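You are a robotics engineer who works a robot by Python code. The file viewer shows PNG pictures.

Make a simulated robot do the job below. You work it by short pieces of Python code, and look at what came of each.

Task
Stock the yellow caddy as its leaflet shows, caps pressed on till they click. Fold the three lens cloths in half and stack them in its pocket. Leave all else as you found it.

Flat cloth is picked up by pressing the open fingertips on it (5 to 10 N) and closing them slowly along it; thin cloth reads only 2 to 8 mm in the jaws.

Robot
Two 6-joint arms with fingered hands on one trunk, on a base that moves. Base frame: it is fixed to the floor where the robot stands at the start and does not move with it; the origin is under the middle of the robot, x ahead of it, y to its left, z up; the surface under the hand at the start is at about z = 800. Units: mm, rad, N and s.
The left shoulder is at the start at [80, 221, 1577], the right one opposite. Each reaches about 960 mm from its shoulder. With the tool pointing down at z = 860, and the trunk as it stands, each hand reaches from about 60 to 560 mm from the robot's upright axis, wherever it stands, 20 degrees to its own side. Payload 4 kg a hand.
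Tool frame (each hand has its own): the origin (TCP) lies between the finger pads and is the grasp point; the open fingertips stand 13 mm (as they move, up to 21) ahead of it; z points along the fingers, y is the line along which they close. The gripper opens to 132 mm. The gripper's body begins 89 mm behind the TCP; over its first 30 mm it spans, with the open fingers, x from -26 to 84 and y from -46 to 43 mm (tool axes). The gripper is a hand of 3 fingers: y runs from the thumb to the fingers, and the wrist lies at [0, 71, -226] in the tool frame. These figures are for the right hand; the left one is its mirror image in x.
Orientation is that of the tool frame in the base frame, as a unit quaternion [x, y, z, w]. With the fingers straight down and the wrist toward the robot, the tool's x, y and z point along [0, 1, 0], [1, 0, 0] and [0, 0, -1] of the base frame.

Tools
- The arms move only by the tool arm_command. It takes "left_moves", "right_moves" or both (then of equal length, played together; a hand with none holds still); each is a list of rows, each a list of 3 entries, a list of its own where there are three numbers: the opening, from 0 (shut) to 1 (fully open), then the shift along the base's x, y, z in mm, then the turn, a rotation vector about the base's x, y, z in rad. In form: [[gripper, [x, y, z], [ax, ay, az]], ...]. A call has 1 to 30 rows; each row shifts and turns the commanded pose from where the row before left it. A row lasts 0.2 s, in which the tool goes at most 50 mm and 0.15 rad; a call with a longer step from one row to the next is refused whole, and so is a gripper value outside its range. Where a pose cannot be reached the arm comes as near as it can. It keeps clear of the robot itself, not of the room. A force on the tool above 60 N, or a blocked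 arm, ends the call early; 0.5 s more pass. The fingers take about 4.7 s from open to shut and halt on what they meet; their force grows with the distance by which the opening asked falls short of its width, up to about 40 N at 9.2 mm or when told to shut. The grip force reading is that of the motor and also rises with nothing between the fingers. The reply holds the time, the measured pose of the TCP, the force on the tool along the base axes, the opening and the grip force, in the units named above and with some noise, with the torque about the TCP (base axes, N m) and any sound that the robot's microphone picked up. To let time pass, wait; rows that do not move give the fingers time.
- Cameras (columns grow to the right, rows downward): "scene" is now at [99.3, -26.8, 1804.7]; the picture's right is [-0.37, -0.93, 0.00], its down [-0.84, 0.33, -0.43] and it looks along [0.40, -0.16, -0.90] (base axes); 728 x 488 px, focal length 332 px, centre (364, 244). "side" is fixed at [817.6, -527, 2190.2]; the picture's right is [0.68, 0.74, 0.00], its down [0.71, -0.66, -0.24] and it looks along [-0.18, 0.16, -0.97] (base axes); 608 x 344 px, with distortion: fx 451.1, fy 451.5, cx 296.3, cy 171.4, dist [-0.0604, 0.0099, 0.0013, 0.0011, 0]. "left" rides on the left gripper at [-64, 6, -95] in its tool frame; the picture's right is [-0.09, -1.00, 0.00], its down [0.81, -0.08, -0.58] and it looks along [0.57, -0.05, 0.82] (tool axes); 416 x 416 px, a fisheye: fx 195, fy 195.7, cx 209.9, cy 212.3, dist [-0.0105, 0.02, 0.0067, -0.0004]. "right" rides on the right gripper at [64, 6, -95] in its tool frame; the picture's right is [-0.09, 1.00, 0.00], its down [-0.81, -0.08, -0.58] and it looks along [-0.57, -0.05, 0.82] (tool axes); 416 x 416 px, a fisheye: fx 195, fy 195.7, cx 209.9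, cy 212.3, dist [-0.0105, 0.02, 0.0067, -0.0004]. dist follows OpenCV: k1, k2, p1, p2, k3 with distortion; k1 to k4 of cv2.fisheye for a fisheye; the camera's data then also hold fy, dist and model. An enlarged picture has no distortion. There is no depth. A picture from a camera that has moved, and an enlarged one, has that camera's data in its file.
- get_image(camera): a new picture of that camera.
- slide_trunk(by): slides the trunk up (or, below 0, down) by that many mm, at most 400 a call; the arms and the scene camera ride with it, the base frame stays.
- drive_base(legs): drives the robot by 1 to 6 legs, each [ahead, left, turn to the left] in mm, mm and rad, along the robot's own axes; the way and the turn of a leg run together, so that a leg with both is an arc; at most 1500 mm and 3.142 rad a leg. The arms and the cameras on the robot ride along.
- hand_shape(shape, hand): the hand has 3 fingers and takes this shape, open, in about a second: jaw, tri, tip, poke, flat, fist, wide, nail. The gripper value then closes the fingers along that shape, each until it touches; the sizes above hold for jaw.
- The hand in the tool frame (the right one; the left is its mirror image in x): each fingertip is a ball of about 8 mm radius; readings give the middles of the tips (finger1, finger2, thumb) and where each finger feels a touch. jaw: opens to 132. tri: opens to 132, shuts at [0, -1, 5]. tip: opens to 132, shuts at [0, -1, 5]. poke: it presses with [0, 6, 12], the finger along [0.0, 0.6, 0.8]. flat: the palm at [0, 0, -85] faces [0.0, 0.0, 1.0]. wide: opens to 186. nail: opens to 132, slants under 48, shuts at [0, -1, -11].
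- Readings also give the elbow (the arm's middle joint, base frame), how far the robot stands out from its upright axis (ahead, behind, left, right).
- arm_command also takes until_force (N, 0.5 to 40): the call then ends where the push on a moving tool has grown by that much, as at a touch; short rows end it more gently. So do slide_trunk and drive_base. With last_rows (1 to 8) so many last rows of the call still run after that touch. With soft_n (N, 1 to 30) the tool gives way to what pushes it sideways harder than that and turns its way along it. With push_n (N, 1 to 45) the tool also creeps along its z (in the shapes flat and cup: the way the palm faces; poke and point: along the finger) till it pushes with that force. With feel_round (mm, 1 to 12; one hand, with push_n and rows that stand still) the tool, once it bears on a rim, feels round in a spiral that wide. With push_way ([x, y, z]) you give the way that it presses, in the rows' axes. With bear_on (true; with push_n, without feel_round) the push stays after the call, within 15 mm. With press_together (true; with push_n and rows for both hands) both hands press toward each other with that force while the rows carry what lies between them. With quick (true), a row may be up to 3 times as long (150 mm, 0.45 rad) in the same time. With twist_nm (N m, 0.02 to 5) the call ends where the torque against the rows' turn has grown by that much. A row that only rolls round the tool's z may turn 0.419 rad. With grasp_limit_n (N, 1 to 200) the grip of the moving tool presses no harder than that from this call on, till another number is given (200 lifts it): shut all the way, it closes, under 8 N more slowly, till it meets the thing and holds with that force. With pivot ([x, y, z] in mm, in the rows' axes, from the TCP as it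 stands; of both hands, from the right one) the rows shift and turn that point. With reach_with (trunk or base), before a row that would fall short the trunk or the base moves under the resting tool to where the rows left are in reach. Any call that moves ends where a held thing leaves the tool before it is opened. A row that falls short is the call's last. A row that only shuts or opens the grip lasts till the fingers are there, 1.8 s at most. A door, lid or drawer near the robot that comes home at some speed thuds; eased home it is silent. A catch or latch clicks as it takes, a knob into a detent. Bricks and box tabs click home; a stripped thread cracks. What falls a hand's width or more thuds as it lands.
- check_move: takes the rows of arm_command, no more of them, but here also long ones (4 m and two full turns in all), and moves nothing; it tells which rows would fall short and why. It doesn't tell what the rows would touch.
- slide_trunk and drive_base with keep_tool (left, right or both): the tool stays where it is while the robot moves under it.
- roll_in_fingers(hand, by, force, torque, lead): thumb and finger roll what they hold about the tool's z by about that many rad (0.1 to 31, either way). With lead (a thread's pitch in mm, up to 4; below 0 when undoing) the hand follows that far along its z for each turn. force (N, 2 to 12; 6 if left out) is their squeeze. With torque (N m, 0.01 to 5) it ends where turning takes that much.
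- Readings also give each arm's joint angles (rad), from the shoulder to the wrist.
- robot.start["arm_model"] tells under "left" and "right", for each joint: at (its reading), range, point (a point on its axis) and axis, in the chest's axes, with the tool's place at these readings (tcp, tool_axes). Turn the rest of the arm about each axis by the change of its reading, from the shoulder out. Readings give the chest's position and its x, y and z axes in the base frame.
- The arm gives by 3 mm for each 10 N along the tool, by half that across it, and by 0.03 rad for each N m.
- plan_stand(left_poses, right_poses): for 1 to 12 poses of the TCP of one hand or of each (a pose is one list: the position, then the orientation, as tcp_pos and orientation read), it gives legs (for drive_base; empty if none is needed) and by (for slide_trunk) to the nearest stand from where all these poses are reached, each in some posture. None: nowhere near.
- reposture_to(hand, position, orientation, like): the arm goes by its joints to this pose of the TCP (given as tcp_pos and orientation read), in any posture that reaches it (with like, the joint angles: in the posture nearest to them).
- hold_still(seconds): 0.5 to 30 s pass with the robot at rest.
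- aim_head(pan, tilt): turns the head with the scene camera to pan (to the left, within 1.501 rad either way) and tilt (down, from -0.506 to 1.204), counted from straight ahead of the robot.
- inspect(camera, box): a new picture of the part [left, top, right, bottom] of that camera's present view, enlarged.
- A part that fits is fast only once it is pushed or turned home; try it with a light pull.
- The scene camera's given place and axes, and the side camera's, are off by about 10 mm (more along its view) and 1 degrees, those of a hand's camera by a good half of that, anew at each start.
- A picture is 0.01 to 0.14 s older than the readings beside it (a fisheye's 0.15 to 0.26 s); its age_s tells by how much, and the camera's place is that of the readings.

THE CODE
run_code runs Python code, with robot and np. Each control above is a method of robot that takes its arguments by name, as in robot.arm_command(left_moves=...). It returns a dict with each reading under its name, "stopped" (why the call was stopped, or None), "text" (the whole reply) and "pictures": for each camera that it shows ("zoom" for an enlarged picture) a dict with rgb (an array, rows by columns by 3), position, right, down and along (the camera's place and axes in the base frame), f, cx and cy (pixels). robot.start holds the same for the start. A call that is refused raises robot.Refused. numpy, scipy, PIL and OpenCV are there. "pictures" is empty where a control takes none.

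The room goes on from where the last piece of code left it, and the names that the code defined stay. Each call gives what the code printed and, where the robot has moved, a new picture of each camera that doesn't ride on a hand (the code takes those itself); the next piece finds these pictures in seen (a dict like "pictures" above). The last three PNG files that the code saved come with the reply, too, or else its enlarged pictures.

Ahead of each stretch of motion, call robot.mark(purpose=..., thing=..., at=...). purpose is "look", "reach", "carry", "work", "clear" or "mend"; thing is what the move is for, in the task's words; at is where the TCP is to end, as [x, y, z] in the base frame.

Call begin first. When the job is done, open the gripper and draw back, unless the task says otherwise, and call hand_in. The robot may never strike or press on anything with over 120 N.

Request:
begin()

```text
The code runs in /workdir/runs/start0.
time_s: 0.0
left_tcp_pos: [600.5, 220.0, 939.3]
left_orientation: [0.708, 0.706, -0.002, -0.001]
left_ft_force: [0.0, 0.0, 0.0]
left_wrist_torque: [0.0, 0.0, 0.0]
left_grip_width: 131.8
left_grip_force: 0.0
left_shape: jaw
left_fingertips: [[-11.9, 73.8, 5.5], [12.0, 73.8, 5.4], [-0.2, -74.8, 4.3]]
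left_joint angles: [0.0, 0.761, 0.0, 0.422, 0.0, -1.881, -0.003]
left_elbow: [366.0, 221.0, 1331.0]
right_tcp_pos: [456.7, -504.2, 940.3]
right_orientation: [0.707, 0.707, 0.0, -0.001]
right_ft_force: [0.0, 0.0, 0.0]
right_wrist_torque: [0.0, 0.0, 0.0]
right_grip_width: 131.8
right_grip_force: 0.0
right_shape: jaw
right_fingertips: [[11.8, 73.9, 4.6], [-11.8, 74.6, 5.1], [-0.4, -75.8, 4.3]]
right_joint angles: [0.567, 0.436, 0.0, 0.997, -0.391, -2.016, -0.63]
right_elbow: [243.0, -324.0, 1253.0]
trunk travel left (down, up): [-829.0, 11.0]
robot x, y, heading: [1.2, 0.3, 0.002]
stands out: [730.0, 290.0, 290.0, 560.0]
chest position: [5.0, -1.2, 1576.5]
chest axes: [[1.0, 0.0, -0.0031], [0.0, 1.0, 0.0007], [0.0031, -0.0007, 1.0]]
head pan, tilt: [-0.38, 1.117]
at 0 s; pictures: scene, side
```

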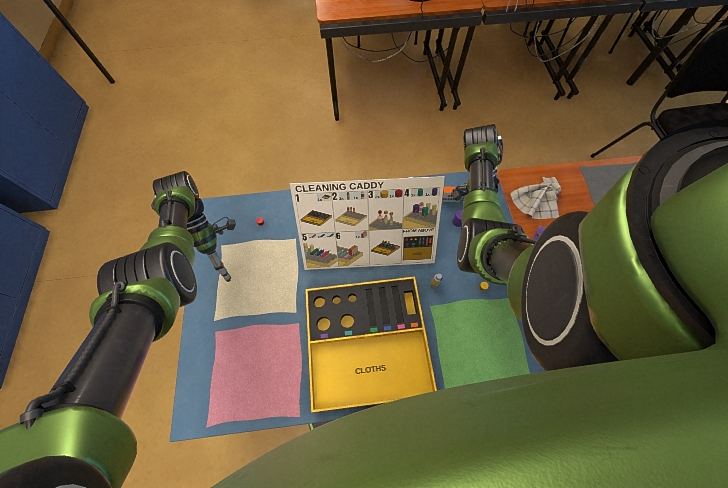

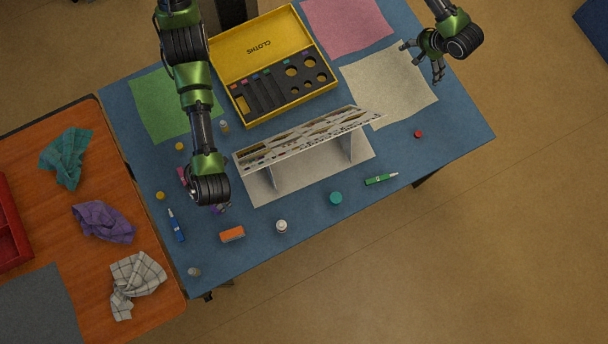

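```python
from PIL import Image
import cv2
def save(p,name,s=1):
    im=Image.fromarray(np.asarray(p['rgb'] if isinstance(p,dict) else p).astype(np.uint8))
    if s!=1: im=im.resize((int(im.width*s),int(im.height*s)),Image.LANCZOS)
    im.save(name)
r=robot.inspect(camera='scene',box=[285,170,450,275]); z=r['pictures']['zoom']; print(z['rgb'].shape,{k:v for k,v in z.items() if k!='rgb'}); save(z,'a.png')
r=robot.inspect(camera='scene',box=[295,270,445,420]); z=r['pictures']['zoom']; save(z,'b.png')
print(robot.start.keys())
print(robot.start['arm_model'])
```

```text
(488, 728, 3) {'position': array([  99.3,  -26.8, 1804.7]), 'right': array([-3.719e-01, -9.283e-01,  5.000e-04]), 'down': array([-0.836 ,  0.3347, -0.4349]), 'along': array([ 0.4035, -0.1621, -0.9005]), 'f': 1467.1, 'cx': 348.6, 'cy': 338.9, 'age_s': 0.03}
dict_keys(['stopped', 'text', 'time_s', 'left_tcp_pos', 'left_orientation', 'left_ft_force', 'left_wrist_torque', 'left_grip_width', 'left_grip_force', 'left_shape', 'left_fingertips', 'left_joint angles', 'left_elbow', 'right_tcp_pos', 'right_orientation', 'right_ft_force', 'right_wrist_torque', 'right_grip_width', 'right_grip_force', 'right_shape', 'right_fingertips', 'right_joint angles', 'right_elbow', 'trunk travel left (down, up)', 'robot x, y, heading', 'stands out', 'chest position', 'chest axes', 'head pan, tilt', 'pictures', 'arm_model'])
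{'left': {'at': [0.00035, 0.76131, 0.0, 0.4215, -0.00052, -1.88129, -0.00436], 'range': [[-1.8675, 1.8675], [-1.15192, 2.16421], [0.0, 0.0], [0.03491, 2.56563], [-2.86234, 2.86234], [-2.00713, 2.00713], [-3.00197, 3.00197]], 'point': [[74.7, 222.1, 103.8], [75.0, 222.0, 0.2], [152.9, 222.0, -81.0], [362.0, 221.9, -244.2], [449.1, 221.9, -320.5], [664.7, 221.9, -407.8], [619.9, 221.8, -461.5]], 'axis': [[-0.0031, 0.0007, 1.0], [0.0003, -1.0, 0.0007], [0.0, 0.0, 0.0], [0.0003, -1.0, 0.0007], [-0.9268, 0.0, 0.3755], [0.0001, -1.0, 0.0003], [0.6406, 0.0003, 0.7678]], 'slides': [False, False, False, False, False, False, False], 'tcp': [594.6, 221.4, -633.6], 'tool_axes': [[0.0032, 1.0, -0.0031], [1.0, -0.0032, 0.0028], [0.0028, -0.0031, -1.0]]}, 'right': {'at': [0.56706, 0.43633, 0.0, 0.99571, -0.39078, -2.01498, -0.62954], 'range': [[-1.8675, 1.8675], [-1.15192, 2.16421], [0.0, 0.0], [0.03491, 2.56563], [-2.86234, 2.86234], [-2.00713, 2.00713], [-3.00197, 3.00197]], 'point': [[74.7, -219.6, 104.2], [75.0, -219.7, 0.5], [115.5, -245.3, -101.3], [238.8, -323.5, -322.7], [325.9, -379.0, -375.1], [520.3, -502.7, -406.5], [475.6, -502.7, -460.4]], 'axis': [[0.0031, -0.0007, -1.0], [-0.5372, -0.8435, -0.0011], [0.0, 0.0, 0.0], [-0.5372, -0.8435, -0.0011], [0.8358, -0.5322, -0.1352], [-0.4535, -0.8079, 0.3764], [-0.6387, 0.0, -0.7695]], 'slides': [False, False, False, False, False, False, False], 'tcp': [450.8, -502.8, -632.5], 'tool_axes': [[0.0005, 1.0, -0.0005], [1.0, -0.0005, 0.0054], [0.0054, -0.0005, -1.0]]}}
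at 0 s; pictures: a.png, b.png
```

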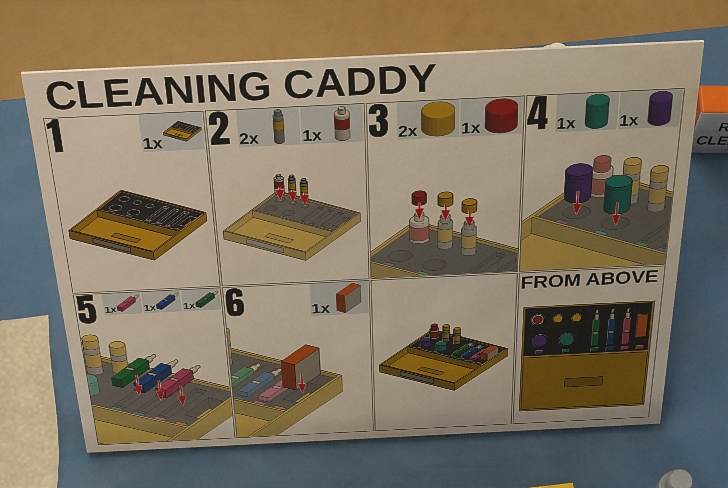

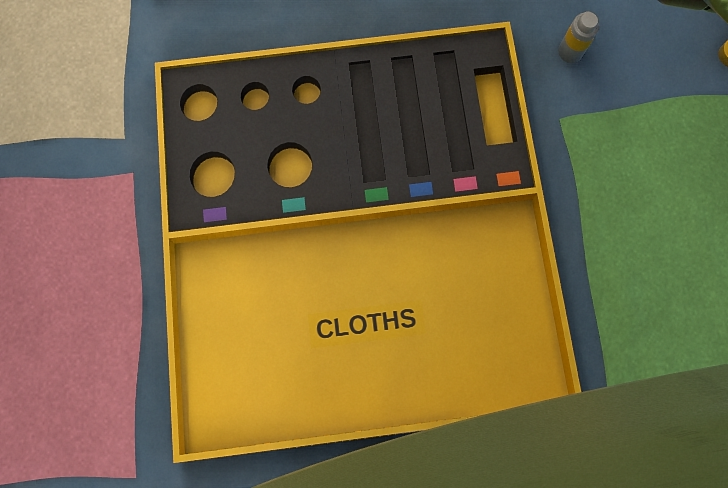

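```python
def zoom(cam,box,name=None,s=1):
    z=robot.inspect(camera=cam,box=[int(b) for b in box])['pictures']['zoom']
    if name: save(z,name,s)
    return z
zoom('scene',[328,185,408,238],'a.png',1.5)
zoom('scene',[385,185,450,268],'b.png',1.5)
zoom('scene',[298,225,378,275],'c.png',1.5)
```

```text
at 0 s; pictures: a.png, b.png, c.png
```

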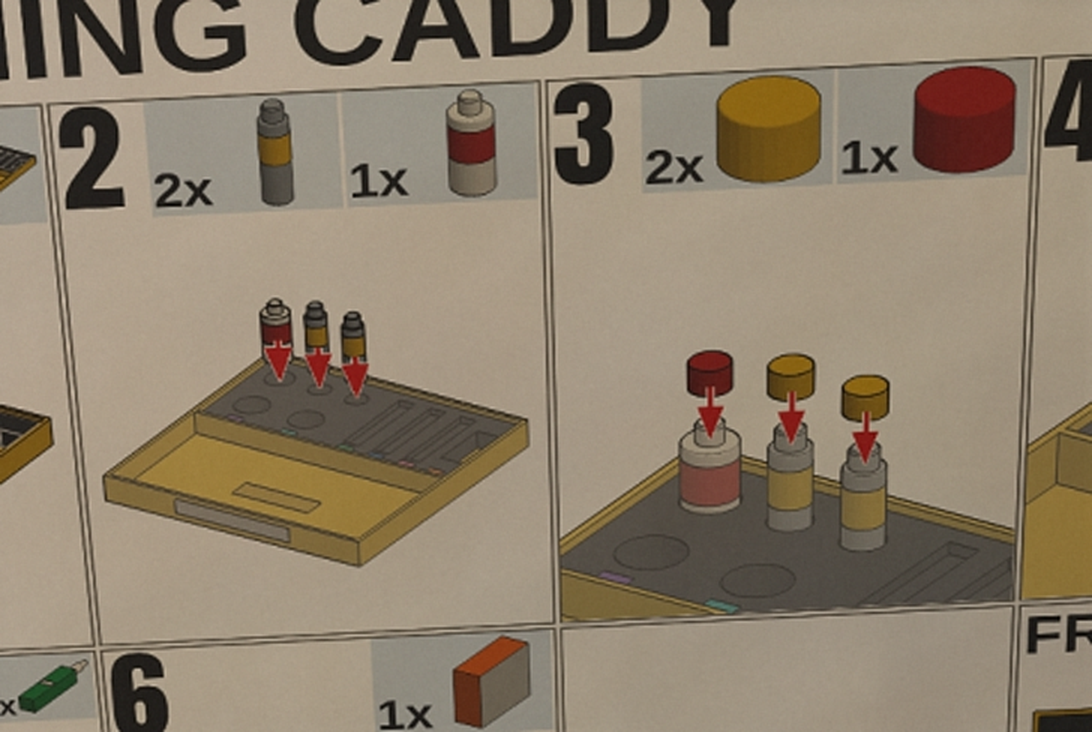

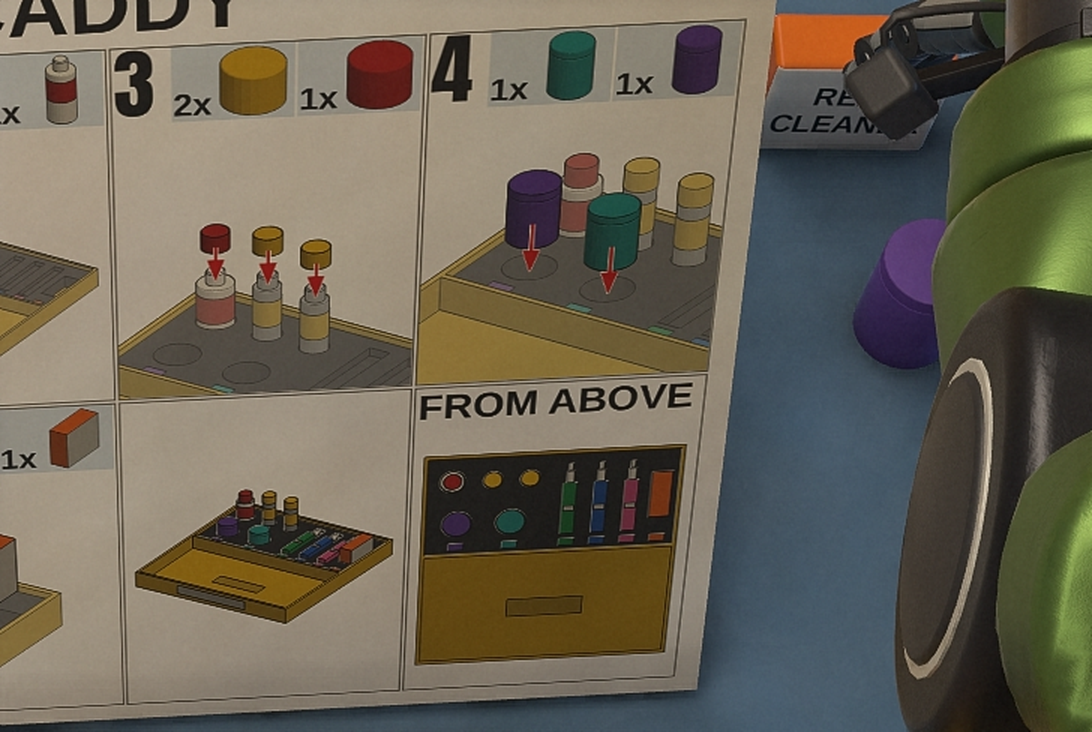

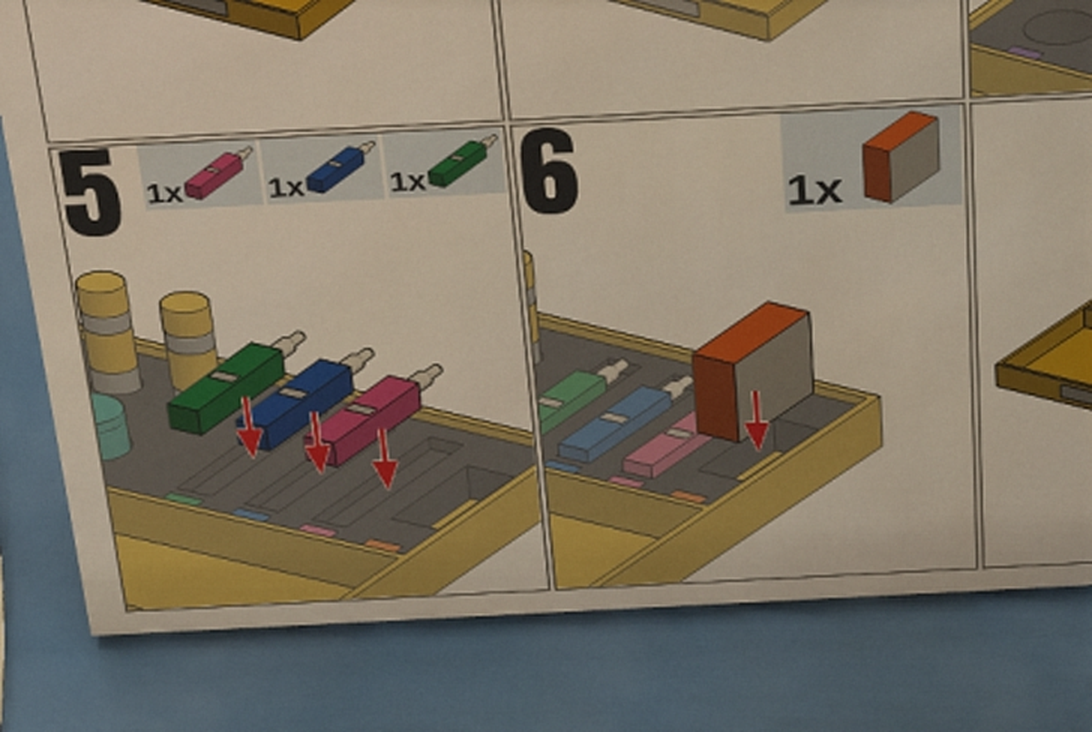

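```python
zoom('side',[130,150,310,295],'a.png',1.5)
zoom('side',[280,110,460,245],'b.png',1.5)
zoom('side',[110,0,450,190],'c.png',1.8)
```

```text
at 0 s; pictures: a.png, b.png, c.png
```

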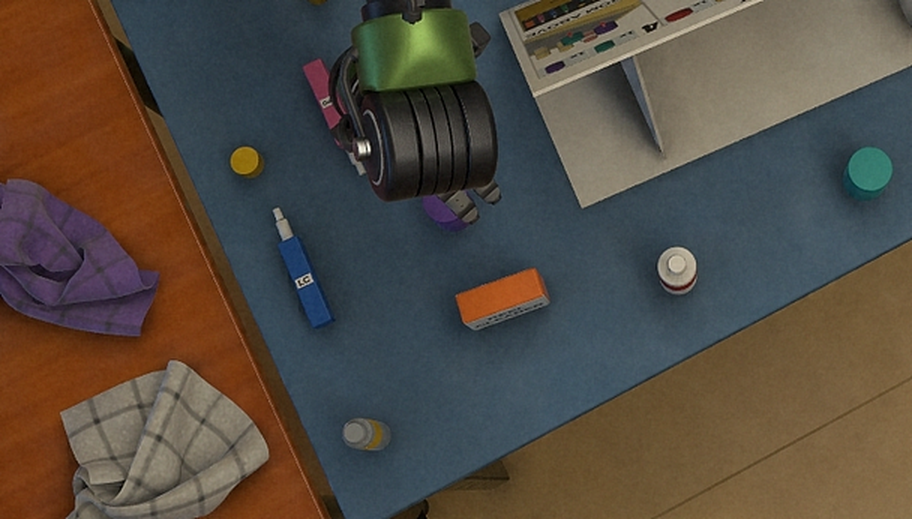

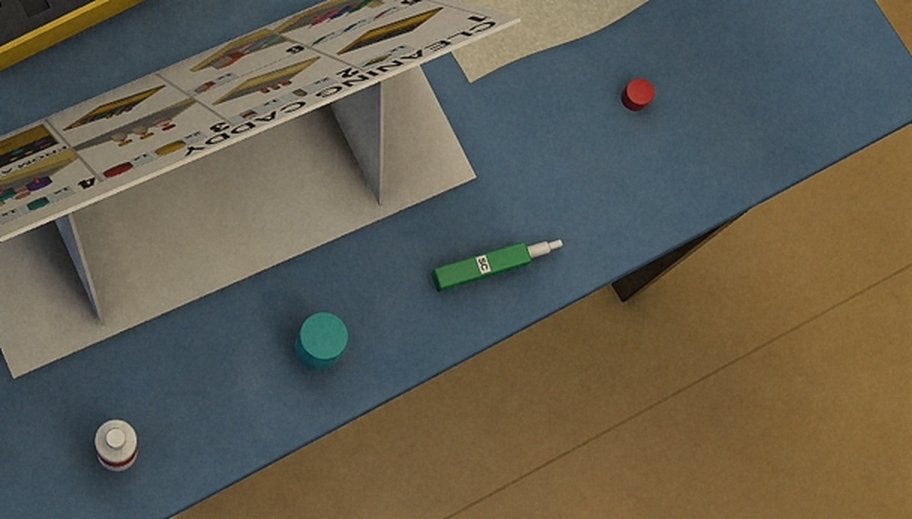

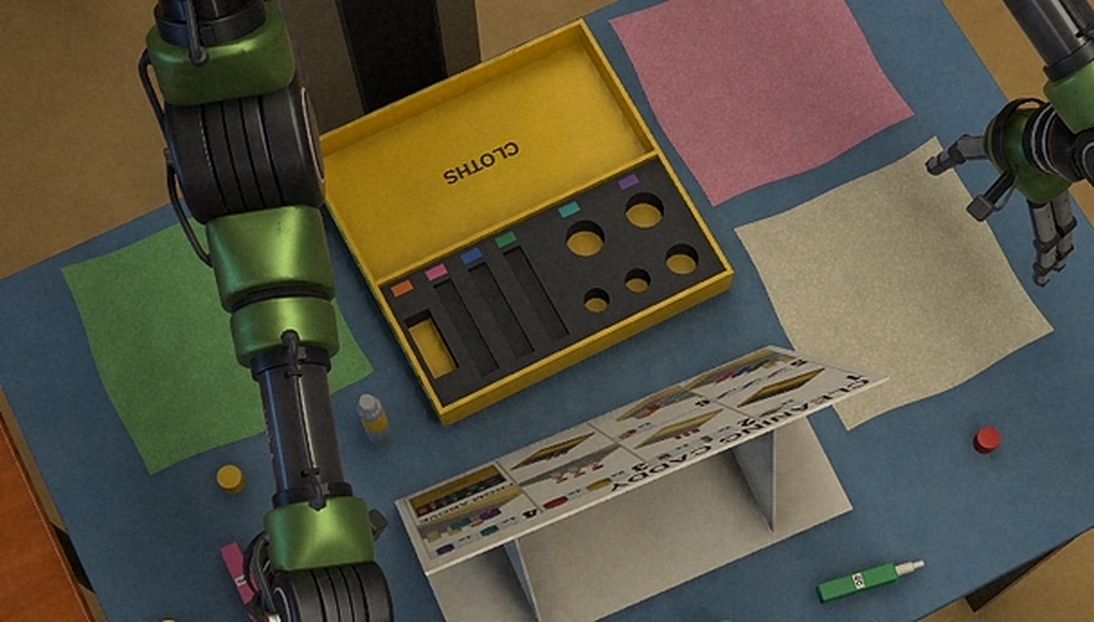

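```python
from scipy.spatial.transform import Rotation as Rot
def img(cam):
    return robot.get_image(camera=cam)['pictures'][cam]
P={c:img(c) for c in ['scene','side','left','right']}
for c in P: print(c,{k:v for k,v in P[c].items() if k!='rgb'})
save(P['left'],'a.png',2); save(P['right'],'b.png',2); save(P['scene'],'c.png',2)
```

```text
scene {'position': array([  99.3,  -26.8, 1804.7]), 'right': array([-3.719e-01, -9.283e-01,  5.000e-04]), 'down': array([-0.836 ,  0.3347, -0.4349]), 'along': array([ 0.4035, -0.1621, -0.9005]), 'f': 332.5, 'cx': 364.0, 'cy': 244.0, 'age_s': 0.03}
side {'position': array([ 817.6, -527. , 2190.2]), 'right': array([0.6777, 0.7353, 0.    ]), 'down': array([ 0.7136, -0.6577, -0.2413]), 'along': array([-0.1775,  0.1636, -0.9704]), 'f': 451.1, 'cx': 296.3, 'cy': 171.4, 'fy': 451.5, 'dist': array([-0.0604,  0.0099,  0.0013,  0.0011,  0.    ]), 'model': 'radial', 'age_s': 0.053}
left {'position': array([ 604.8,  156.8, 1033.9]), 'right': array([-0.996 , -0.0893,  0.0021]), 'down': array([-0.0719,  0.8153,  0.5746]), 'along': array([-0.0531,  0.5721, -0.8185]), 'f': 195.0, 'cx': 209.9, 'cy': 212.3, 'fy': 195.7, 'dist': array([-0.0105,  0.02  ,  0.0067, -0.0004]), 'model': 'fisheye', 'age_s': 0.18}
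right {'position': array([ 462.3, -440.2, 1035.1]), 'right': array([ 9.956e-01, -9.340e-02,  4.000e-04]), 'down': array([-0.0767, -0.8153,  0.5739]), 'along': array([-0.0533, -0.5714, -0.8189]), 'f': 195.0, 'cx': 209.9, 'cy': 212.3, 'fy': 195.7, 'dist': array([-0.0105,  0.02  ,  0.0067, -0.0004]), 'model': 'fisheye', 'age_s': 0.238}
at 0 s; pictures: a.png, b.png, c.png
```

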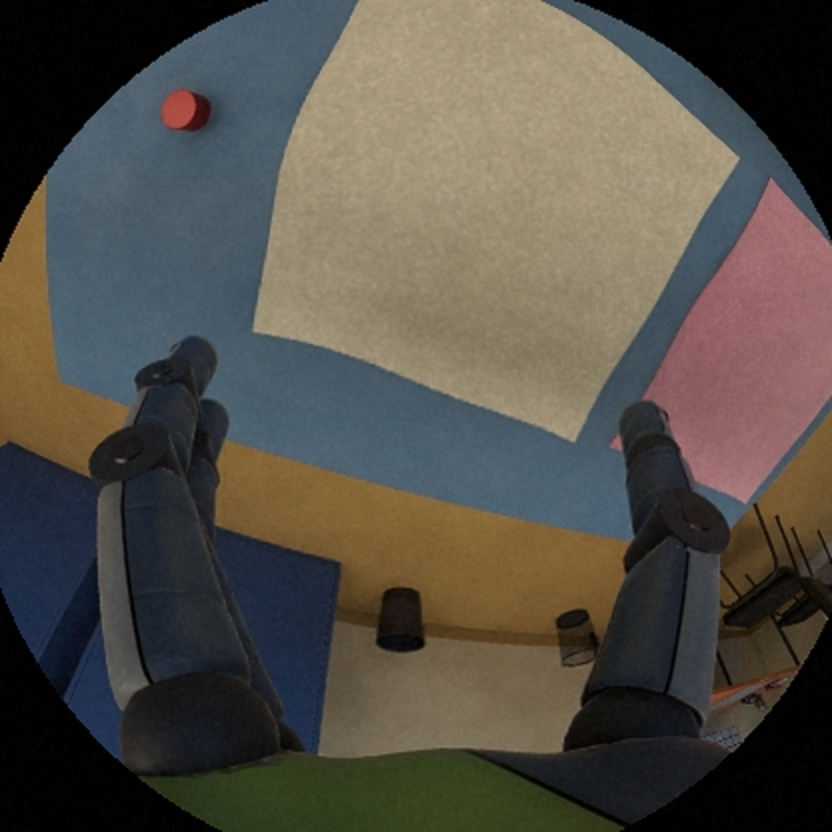

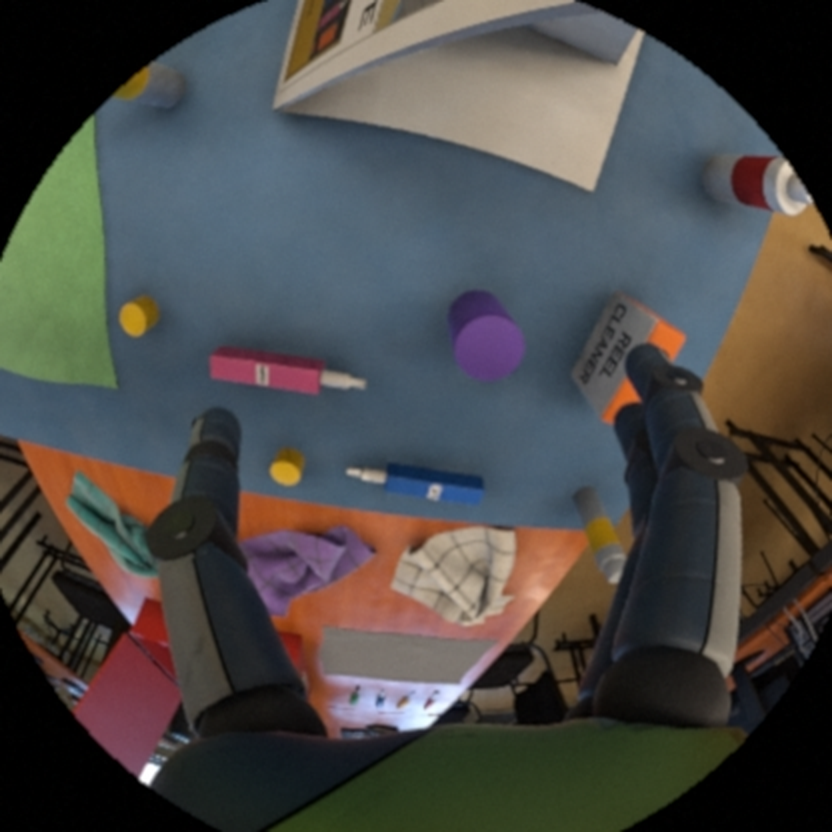

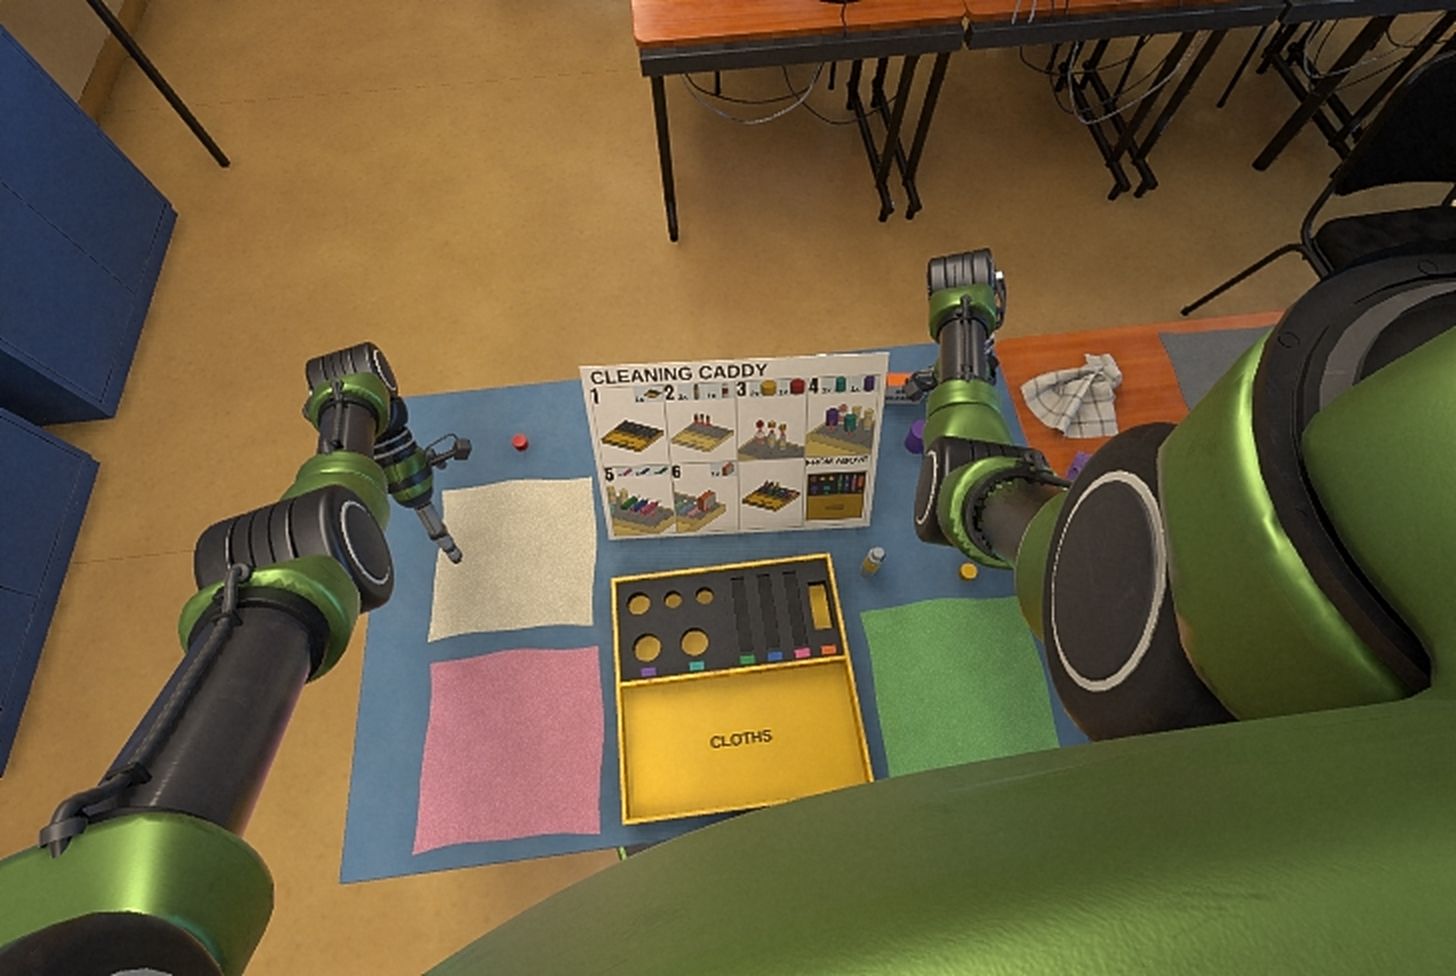

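```python
from PIL import ImageDraw
def proj(p,X):
    X=np.asarray(X,float); sh=X.shape[:-1]; X=X.reshape(-1,3)-p['position']
    x=X@p['right']; y=X@p['down']; z=X@p['along']
    m=p.get('model'); fx=p['f']; fy=p.get('fy',fx)
    if m=='fisheye':
        r=np.hypot(x,y)+1e-12; th=np.arctan2(r,z); k=p['dist']
        td=th*(1+k[0]*th**2+k[1]*th**4+k[2]*th**6+k[3]*th**8)
        u=x/r*td; v=y/r*td
    else:
        u=x/z; v=y/z
        if m=='radial':
            k1,k2,p1,p2,k3=p['dist']; r2=u*u+v*v; c=1+k1*r2+k2*r2**2+k3*r2**3
            u,v=u*c+2*p1*u*v+p2*(r2+2*u*u), v*c+p1*(r2+2*v*v)+2*p2*u*v
    return np.stack([u*fx+p['cx'],v*fy+p['cy']],-1).reshape(sh+(2,))
def ray(p,u,v):
    m=p.get('model'); fx=p['f']; fy=p.get('fy',fx)
    a=(u-p['cx'])/fx; b=(v-p['cy'])/fy
    if m=='fisheye':
        td=np.hypot(a,b)+1e-12; th=td; k=p['dist']
        for _ in range(20): th=th-(th*(1+k[0]*th**2+k[1]*th**4+k[2]*th**6+k[3]*th**8)-td)/(1+3*k[0]*th**2+5*k[1]*th**4+7*k[2]*th**6+9*k[3]*th**8)
        d=np.array([a/td*np.sin(th),b/td*np.sin(th),np.cos(th)])
    else:
        x,y=a,b
        if m=='radial':
            k1,k2,p1,p2,k3=p['dist']
            for _ in range(20):
                r2=x*x+y*y; c=1+k1*r2+k2*r2**2+k3*r2**3
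                x,y=(a-2*p1*x*y-p2*(r2+2*x*x))/c,(b-p1*(r2+2*y*y)-2*p2*x*y)/c
        d=np.array([x,y,1.])
    d=d[0]*p['right']+d[1]*p['down']+d[2]*p['along']
    return d/np.linalg.norm(d)
def hit(p,u,v,z):
    d=ray(p,u,v); return p['position']+d*(z-p['position'][2])/d[2]
def tri(*obs):
    A=np.zeros((3,3)); b=np.zeros(3)
    for p,u,v in obs:
        d=ray(p,u,v); M=np.eye(3)-np.outer(d,d); A+=M; b+=M@p['position']
    X=np.linalg.solve(A,b)
    return X,[float(np.linalg.norm(np.cross(X-p['position'],ray(p,u,v)))) for p,u,v in obs]
def ortho(p,x0,x1,y0,y1,z,s=1.0,grid=50,name=None):
    # up = +x, left = +y
    H=int((x1-x0)*s); W=int((y1-y0)*s)
    xs=x1-(np.arange(H)+.5)/s; ys=y1-(np.arange(W)+.5)/s
    X=np.stack(np.broadcast_arrays(xs[:,None],ys[None,:],z),-1)
    uv=proj(p,X).astype(np.float32)
    im=cv2.remap(np.asarray(p['rgb']).astype(np.uint8),uv[...,0],uv[...,1],cv2.INTER_CUBIC)
    if grid:
        I=Image.fromarray(im); D=ImageDraw.Draw(I,'RGBA')
        for x in range(int(np.ceil(x0/grid))*grid,int(x1)+1,grid):
            r=(x1-x)*s; D.line([(0,r),(W,r)],fill=(255,255,255,70)); D.text((2,r-11),str(x),fill=(255,255,0,255))
        for y in range(int(np.ceil(y0/grid))*grid,int(y1)+1,grid):
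            c=(y1-y)*s; D.line([(c,0),(c,H)],fill=(255,255,255,70)); D.text((c+2,2),str(y),fill=(0,255,255,255))
        im=np.asarray(I)
    if name: save(im,name)
    return im
zs=zoom('side',[90,0,510,310])
ortho(zs,-50,950,-850,500,800,1.0,name='a.png')
zc=zoom('scene',[160,160,560,450])
ortho(zc,-50,950,-850,500,800,1.0,name='b.png')
ortho(P['right'],200,750,-800,-250,800,1.8,name='c.png');
```

```text
at 0 s; pictures: a.png, b.png, c.png
```

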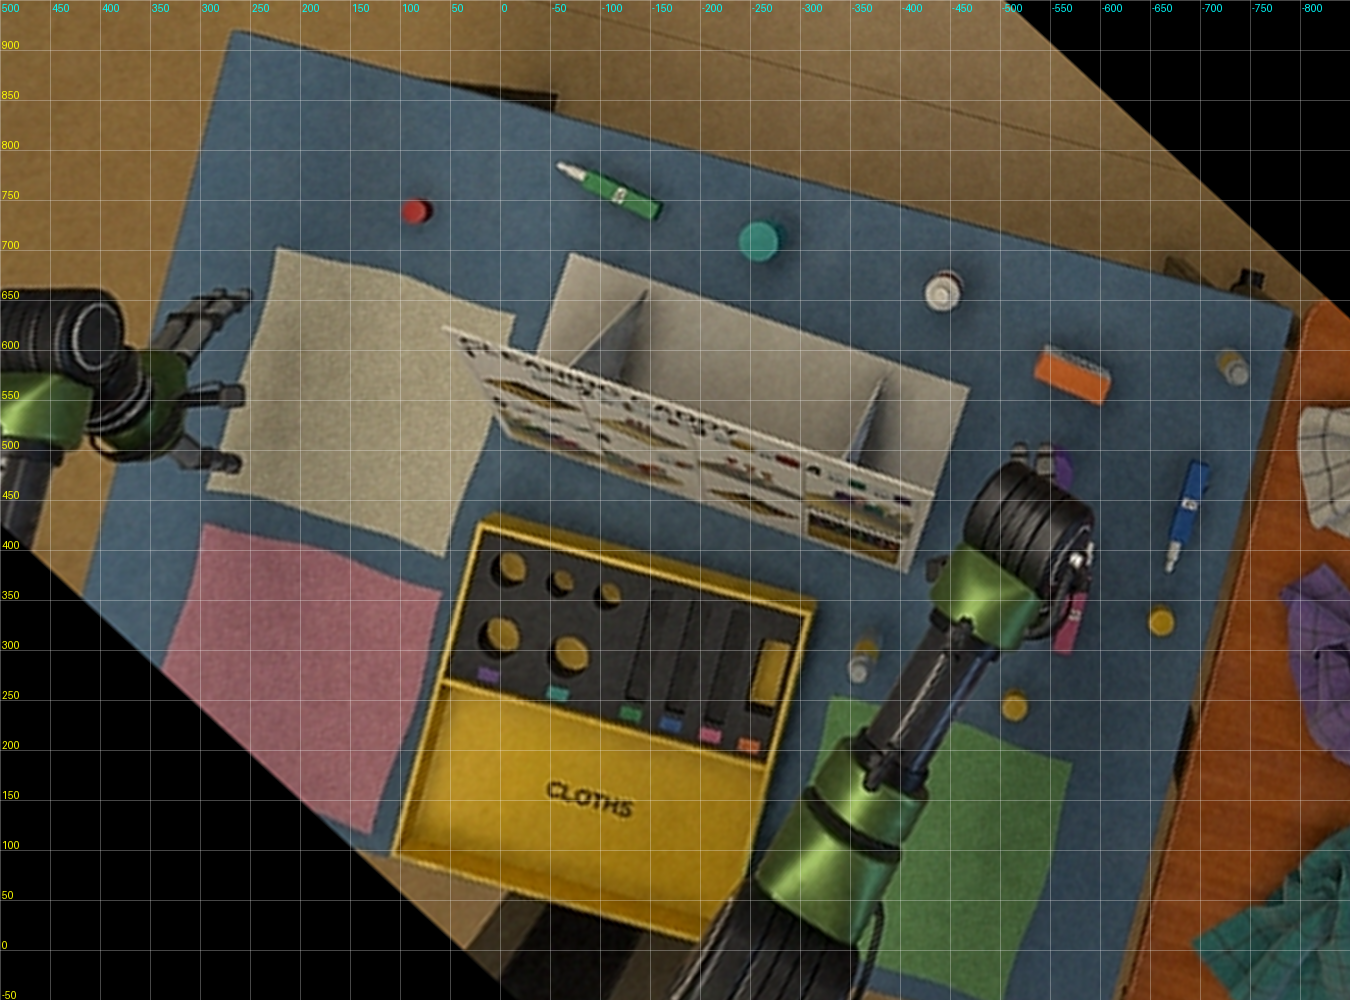

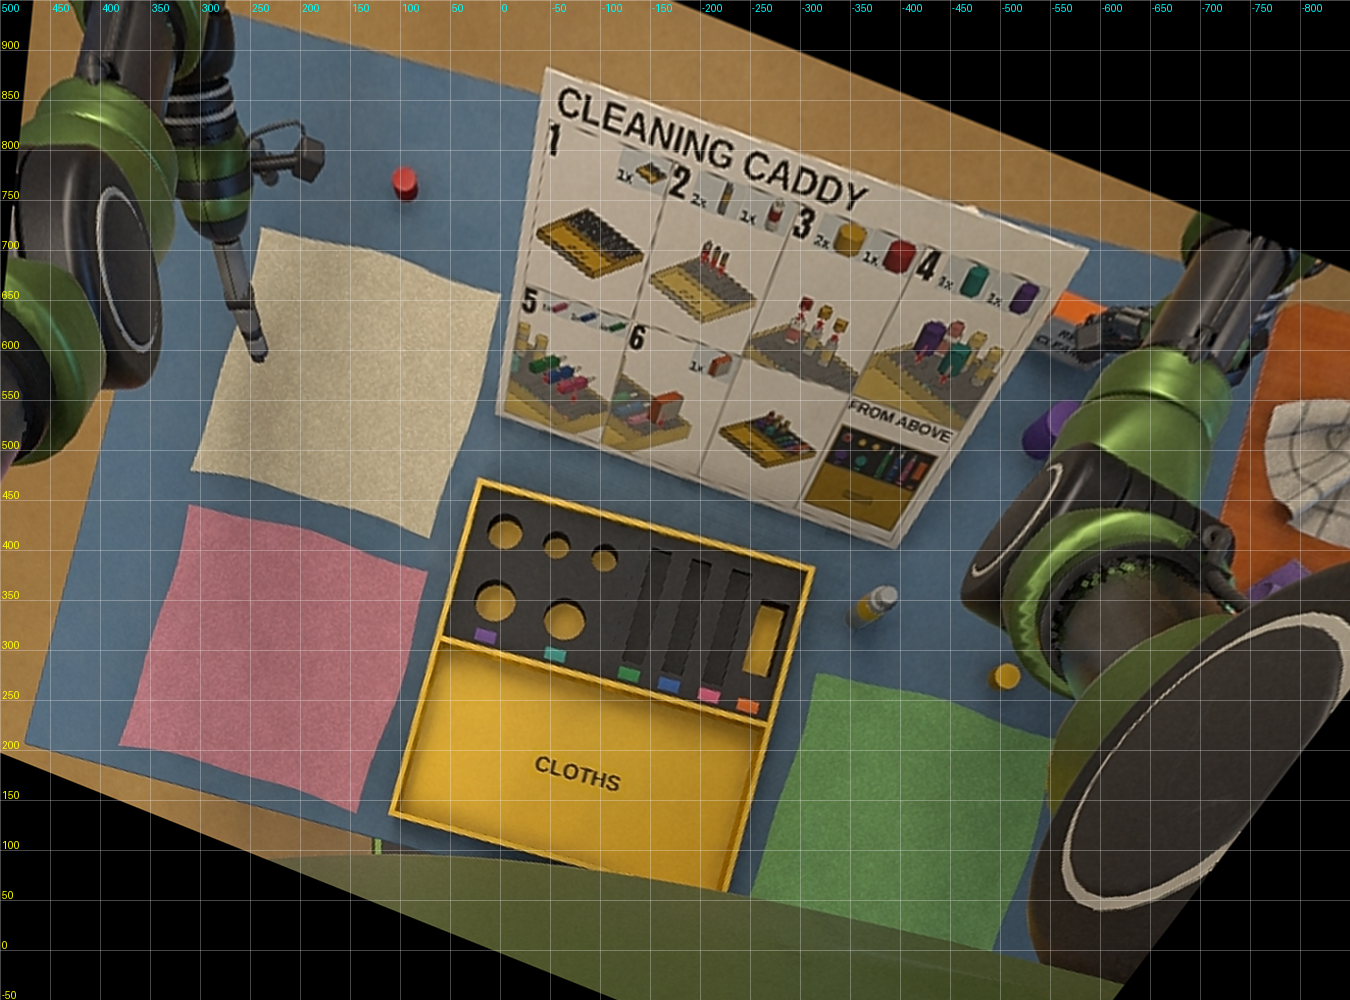

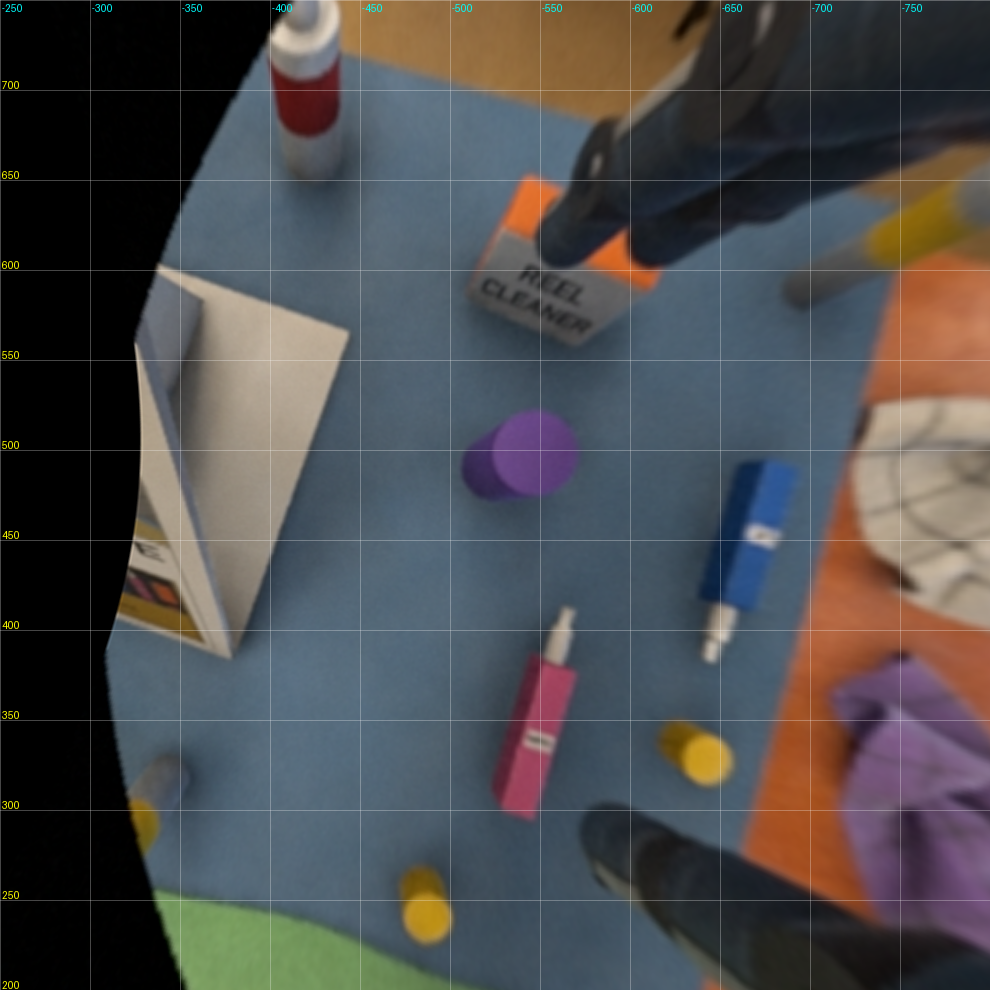

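```python
S=robot.start
def TR(r,h): return np.array(r[h+'_tcp_pos'],float), Rot.from_quat(r[h+'_orientation']).as_matrix()
r0=robot.get_image(camera='right'); print(r0['text']); print(r0.keys())
def draw(p,pts,name,s=1,circ=None):
    I=Image.fromarray(np.asarray(p['rgb']).astype(np.uint8)); I=I.resize((int(I.width*s),int(I.height*s)),Image.LANCZOS); D=ImageDraw.Draw(I)
    for X in pts:
        X=np.asarray(X,float)
        if X.ndim==1:
            u,v=(proj(p,X)+.5)*s-.5; D.line([(u-5,v),(u+5,v)],fill=(255,0,255)); D.line([(u,v-5),(u,v+5)],fill=(255,0,255))
        else:
            uv=(proj(p,X)+.5)*s-.5; D.line([tuple(a) for a in uv],fill=(0,255,255))
    if name: I.save(name)
    return np.asarray(I)
def ballc(p,X,r):
    d=X-p['position']; d/=np.linalg.norm(d); a=np.cross(d,[1,0.1,0]); a/=np.linalg.norm(a); b=np.cross(d,a)
    t=np.linspace(0,2*np.pi,40)[:,None]; return X+r*(np.cos(t)*a+np.sin(t)*b)
ims=[]
for h in ['left','right']:
    t,R=TR(S,h); tips=[t+R@np.array(f) for f in S[h+'_fingertips']]
    row=[]
    for k in (0,2):
        u,v=proj(P[h],(tips[0]+tips[1])/2 if k==0 else tips[2])
        z=zoom(h,[u-40,v-40,u+40,v+40])
        row.append(draw(z,tips+[ballc(z,x,8) for x in tips],None))
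    ims.append(np.hstack(row))
save(np.vstack(ims),'a.png',1.2)
print({k:v for k,v in z.items() if k!='rgb'})
```

```text
taken
dict_keys(['stopped', 'text', 'taken', 'pictures'])
{'position': array([ 462.3, -440.2, 1035.1]), 'right': array([ 9.956e-01, -9.340e-02,  4.000e-04]), 'down': array([-0.0767, -0.8153,  0.5739]), 'along': array([-0.0533, -0.5714, -0.8189]), 'f': 693.1, 'cx': 667.8, 'cy': 195.3, 'age_s': 0.238}
at 0 s; pictures: a.png
```

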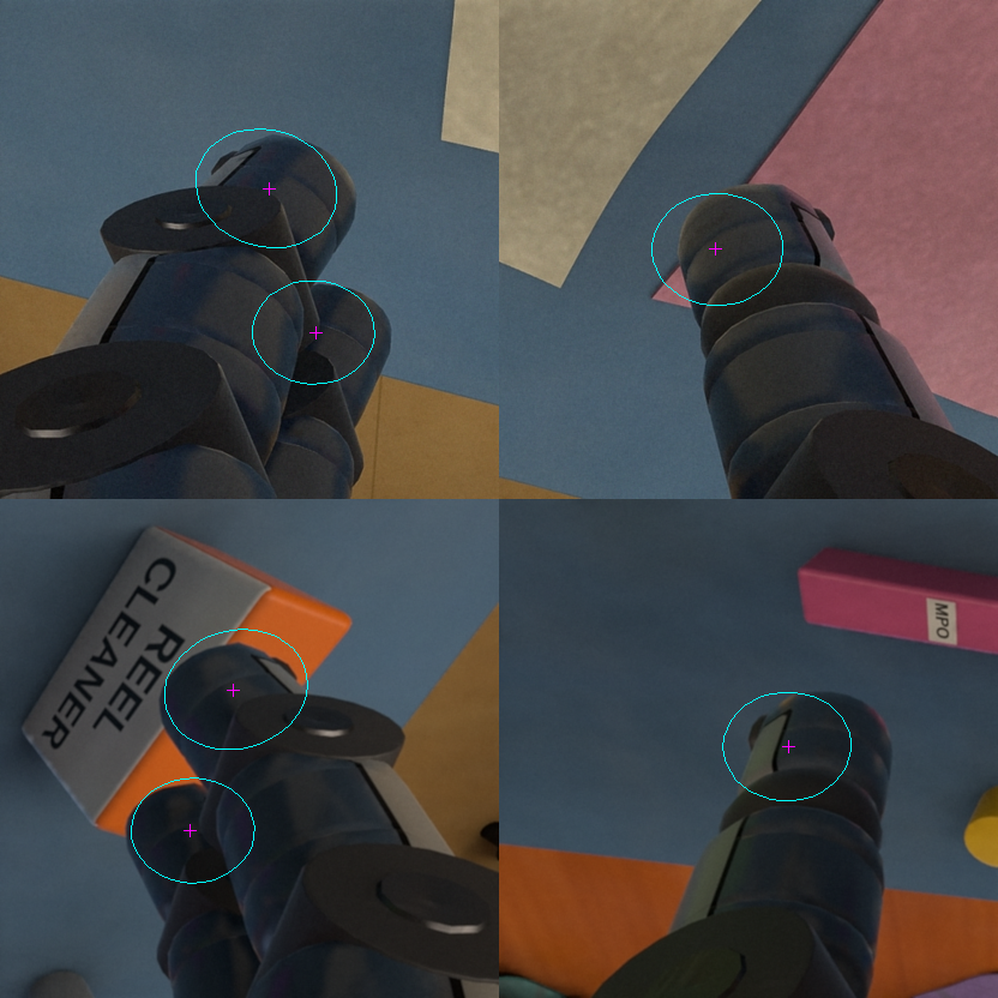

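```python
DEL={c:np.zeros(6) for c in ['scene','side','left','right']}
def camR(p): 
    R=np.stack([p['right'],p['down'],p['along']],1); U,_,V=np.linalg.svd(R); return U@V
def cor(p,cam,d=None):
    d=DEL[cam] if d is None else d
    raw=p.get('raw',p); R=camR(raw); q=dict(p); q['raw']=raw; q['cam']=cam
    q['position']=raw['position']+R@d[:3]; R2=R@Rot.from_rotvec(d[3:]).as_matrix()
    q['right'],q['down'],q['along']=R2.T
    return q
SZ={'scene':(728,488),'side':(608,344),'left':(416,416),'right':(416,416)}
def full(cam): return cor(img(cam),cam)
def zat(cam,X,half,p=None):
    # enlarged picture round the 3D point X, about +-half mm
    p=p or full(cam); u,v=proj(p,X); d=np.linalg.norm(np.asarray(X)-p['position'])
    hp=max(half/d*p['f'],SZ[cam][1]/12); W,H=SZ[cam]; hx=hp*W/H
    b=[max(0,u-hx),max(0,v-hp),min(W,u+hx),min(H,v+hp)]
    return cor(zoom(cam,b),cam)
def patch(p,X,half,s):
    n=int(2*half*s); a=half-(np.arange(n)+.5)/s
    G=np.stack(np.broadcast_arrays(X[0]+a[:,None],X[1]+a[None,:],X[2]),-1)
    uv=(proj(p,G)-.5).astype(np.float32)
    return cv2.remap(np.asarray(p['rgb']).astype(np.uint8),uv[...,0],uv[...,1],cv2.INTER_CUBIC)
def p2w(X,half,s,c,r): return np.array([X[0]+half-(r+.5)/s,X[1]+half-(c+.5)/s,X[2]])
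OBS=[]
def mkobs(name,p,X,w=1.0):
    d=np.asarray(X)-p['position']; d=camR(p).T@d; d/=np.linalg.norm(d)
    return dict(n=name,cam=p['cam'],pos=p['raw']['position'].copy(),R=camR(p['raw']),d=d,w=w)
def corner(cam,X,p=None,half=16,s=5,win=18):
    X=np.array(X,float); z=zat(cam,X,half*1.6,p); im=patch(z,X,half,s)
    lab=cv2.cvtColor(cv2.GaussianBlur(im,(0,0),1.5),cv2.COLOR_RGB2LAB).astype(np.float32)
    f=lab.reshape(-1,3); f=f-f.mean(0); w,v=np.linalg.eigh(f.T@f); g=(f@v[:,-1]).reshape(im.shape[:2]).astype(np.float32)
    c=np.array([[[half*s,half*s]]],np.float32)
    for wn in (win*2,win): c=cv2.cornerSubPix(g,c,(wn,wn),(-1,-1),(3,40,0.01))
    c=c[0,0]; im=im.copy(); cv2.drawMarker(im,(int(round(c[0])),int(round(c[1]))),(255,0,255),cv2.MARKER_CROSS,12,1)
    return z,p2w(X,half,s,c[0],c[1]),im
def montage(ims,name,n=6,labels=None):
    ims=[i.copy() for i in ims]
    if labels:
        for i,l in zip(ims,labels): cv2.putText(i,l,(2,12),cv2.FONT_HERSHEY_SIMPLEX,0.45,(255,255,0),1)
    while len(ims)%n: ims.append(np.zeros_like(ims[0]))
    save(np.vstack([np.hstack(ims[i:i+n]) for i in range(0,len(ims),n)]),name)
F={c:full(c) for c in SZ}
L=lambda u,v: hit(F['left'],u/2,v/2,800)[:2]
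Rr=lambda u,v: hit(F['right'],u/2,v/2,800)[:2]
cand={'scene':dict(c1=(722,239),c2=(655,0),c3=(412,70),c4=(480,309),p1=(445,311),p2=(378,73),p3=(138,143),p4=(204,380),g1=(276,-317),t4=(206,476)),
'side':dict(c1=(702,223),c2=(634,-14),c3=(393,56),c4=(461,293),p1=(426,297),p2=(358,59),p3=(117,129),g1=(254,-331),g2=(186,-571),l1=(696,-71),l2=(561,-469),t1=(920,266),t2=(639,-794)),
'left':dict(c1=L(253,331),c3=L(740,158),c4=L(576,442),p1=L(610,446),p2=L(771,178),p4=L(748,503),t1=L(61,380)),
'right':dict(l2=Rr(593,190),g2=Rr(118,387))}
ims=[];labs=[];tmp=[]
for c in cand:
    for n,xy in cand[c].items():
        try:
            z,X,im=corner(c,[xy[0],xy[1],800],F[c]); ims.append(im); labs.append(c+' '+n); tmp.append(mkobs(n,z,X)); print(c,n,X.round(1))
        except Exception as e: print(c,n,'ERR',e)
montage(ims,'a.png',8,labs)
```

```text
scene c1 [721.4 238.  800. ]
scene c2 [653.9  -1.8 800. ]
scene c3 [410.3  70.1 800. ]
scene c4 [478.1 308.9 800. ]
scene p1 [444.7 310.5 800. ]
scene p2 [376.7  71.7 800. ]
scene p3 [135.3 143.3 800. ]
scene p4 [203.6 380.9 800. ]
scene g1 [ 275.4 -316.8  800. ]
scene t4 [205.7 475.2 800. ]
side c1 [704.5 222.8 800. ]
side c2 [636.4 -15.2 800. ]
side c3 [393.4  56.2 800. ]
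side c4 [462.5 294.3 800. ]
side p1 [429.2 296.  800. ]
side p2 [360.1  57.9 800. ]
side p3 [116.9 129.6 800. ]
side g1 [ 256.5 -331.1  800. ]
side g2 [ 187.8 -572.4  800. ]
side l1 [699.  -70.2 800. ]
side l2 [ 563.  -469.4  800. ]
side t1 [921.2 267.9 800. ]
side t2 [ 639.8 -792.7  800. ]
left c1 [709.  254.3 800. ]
left c3 [395.5  85.2 800. ]
left c4 [463.9 327.6 800. ]
left p1 [430.4 329.2 800. ]
left p2 [362.4  87.2 800. ]
left p4 [185.3 402.9 800. ]
left t1 [928.7 300.7 800. ]
right l2 [ 566.2 -444.9  800. ]
right g2 [ 192.  -542.8  800. ]
at 0 s; pictures: a.png
```

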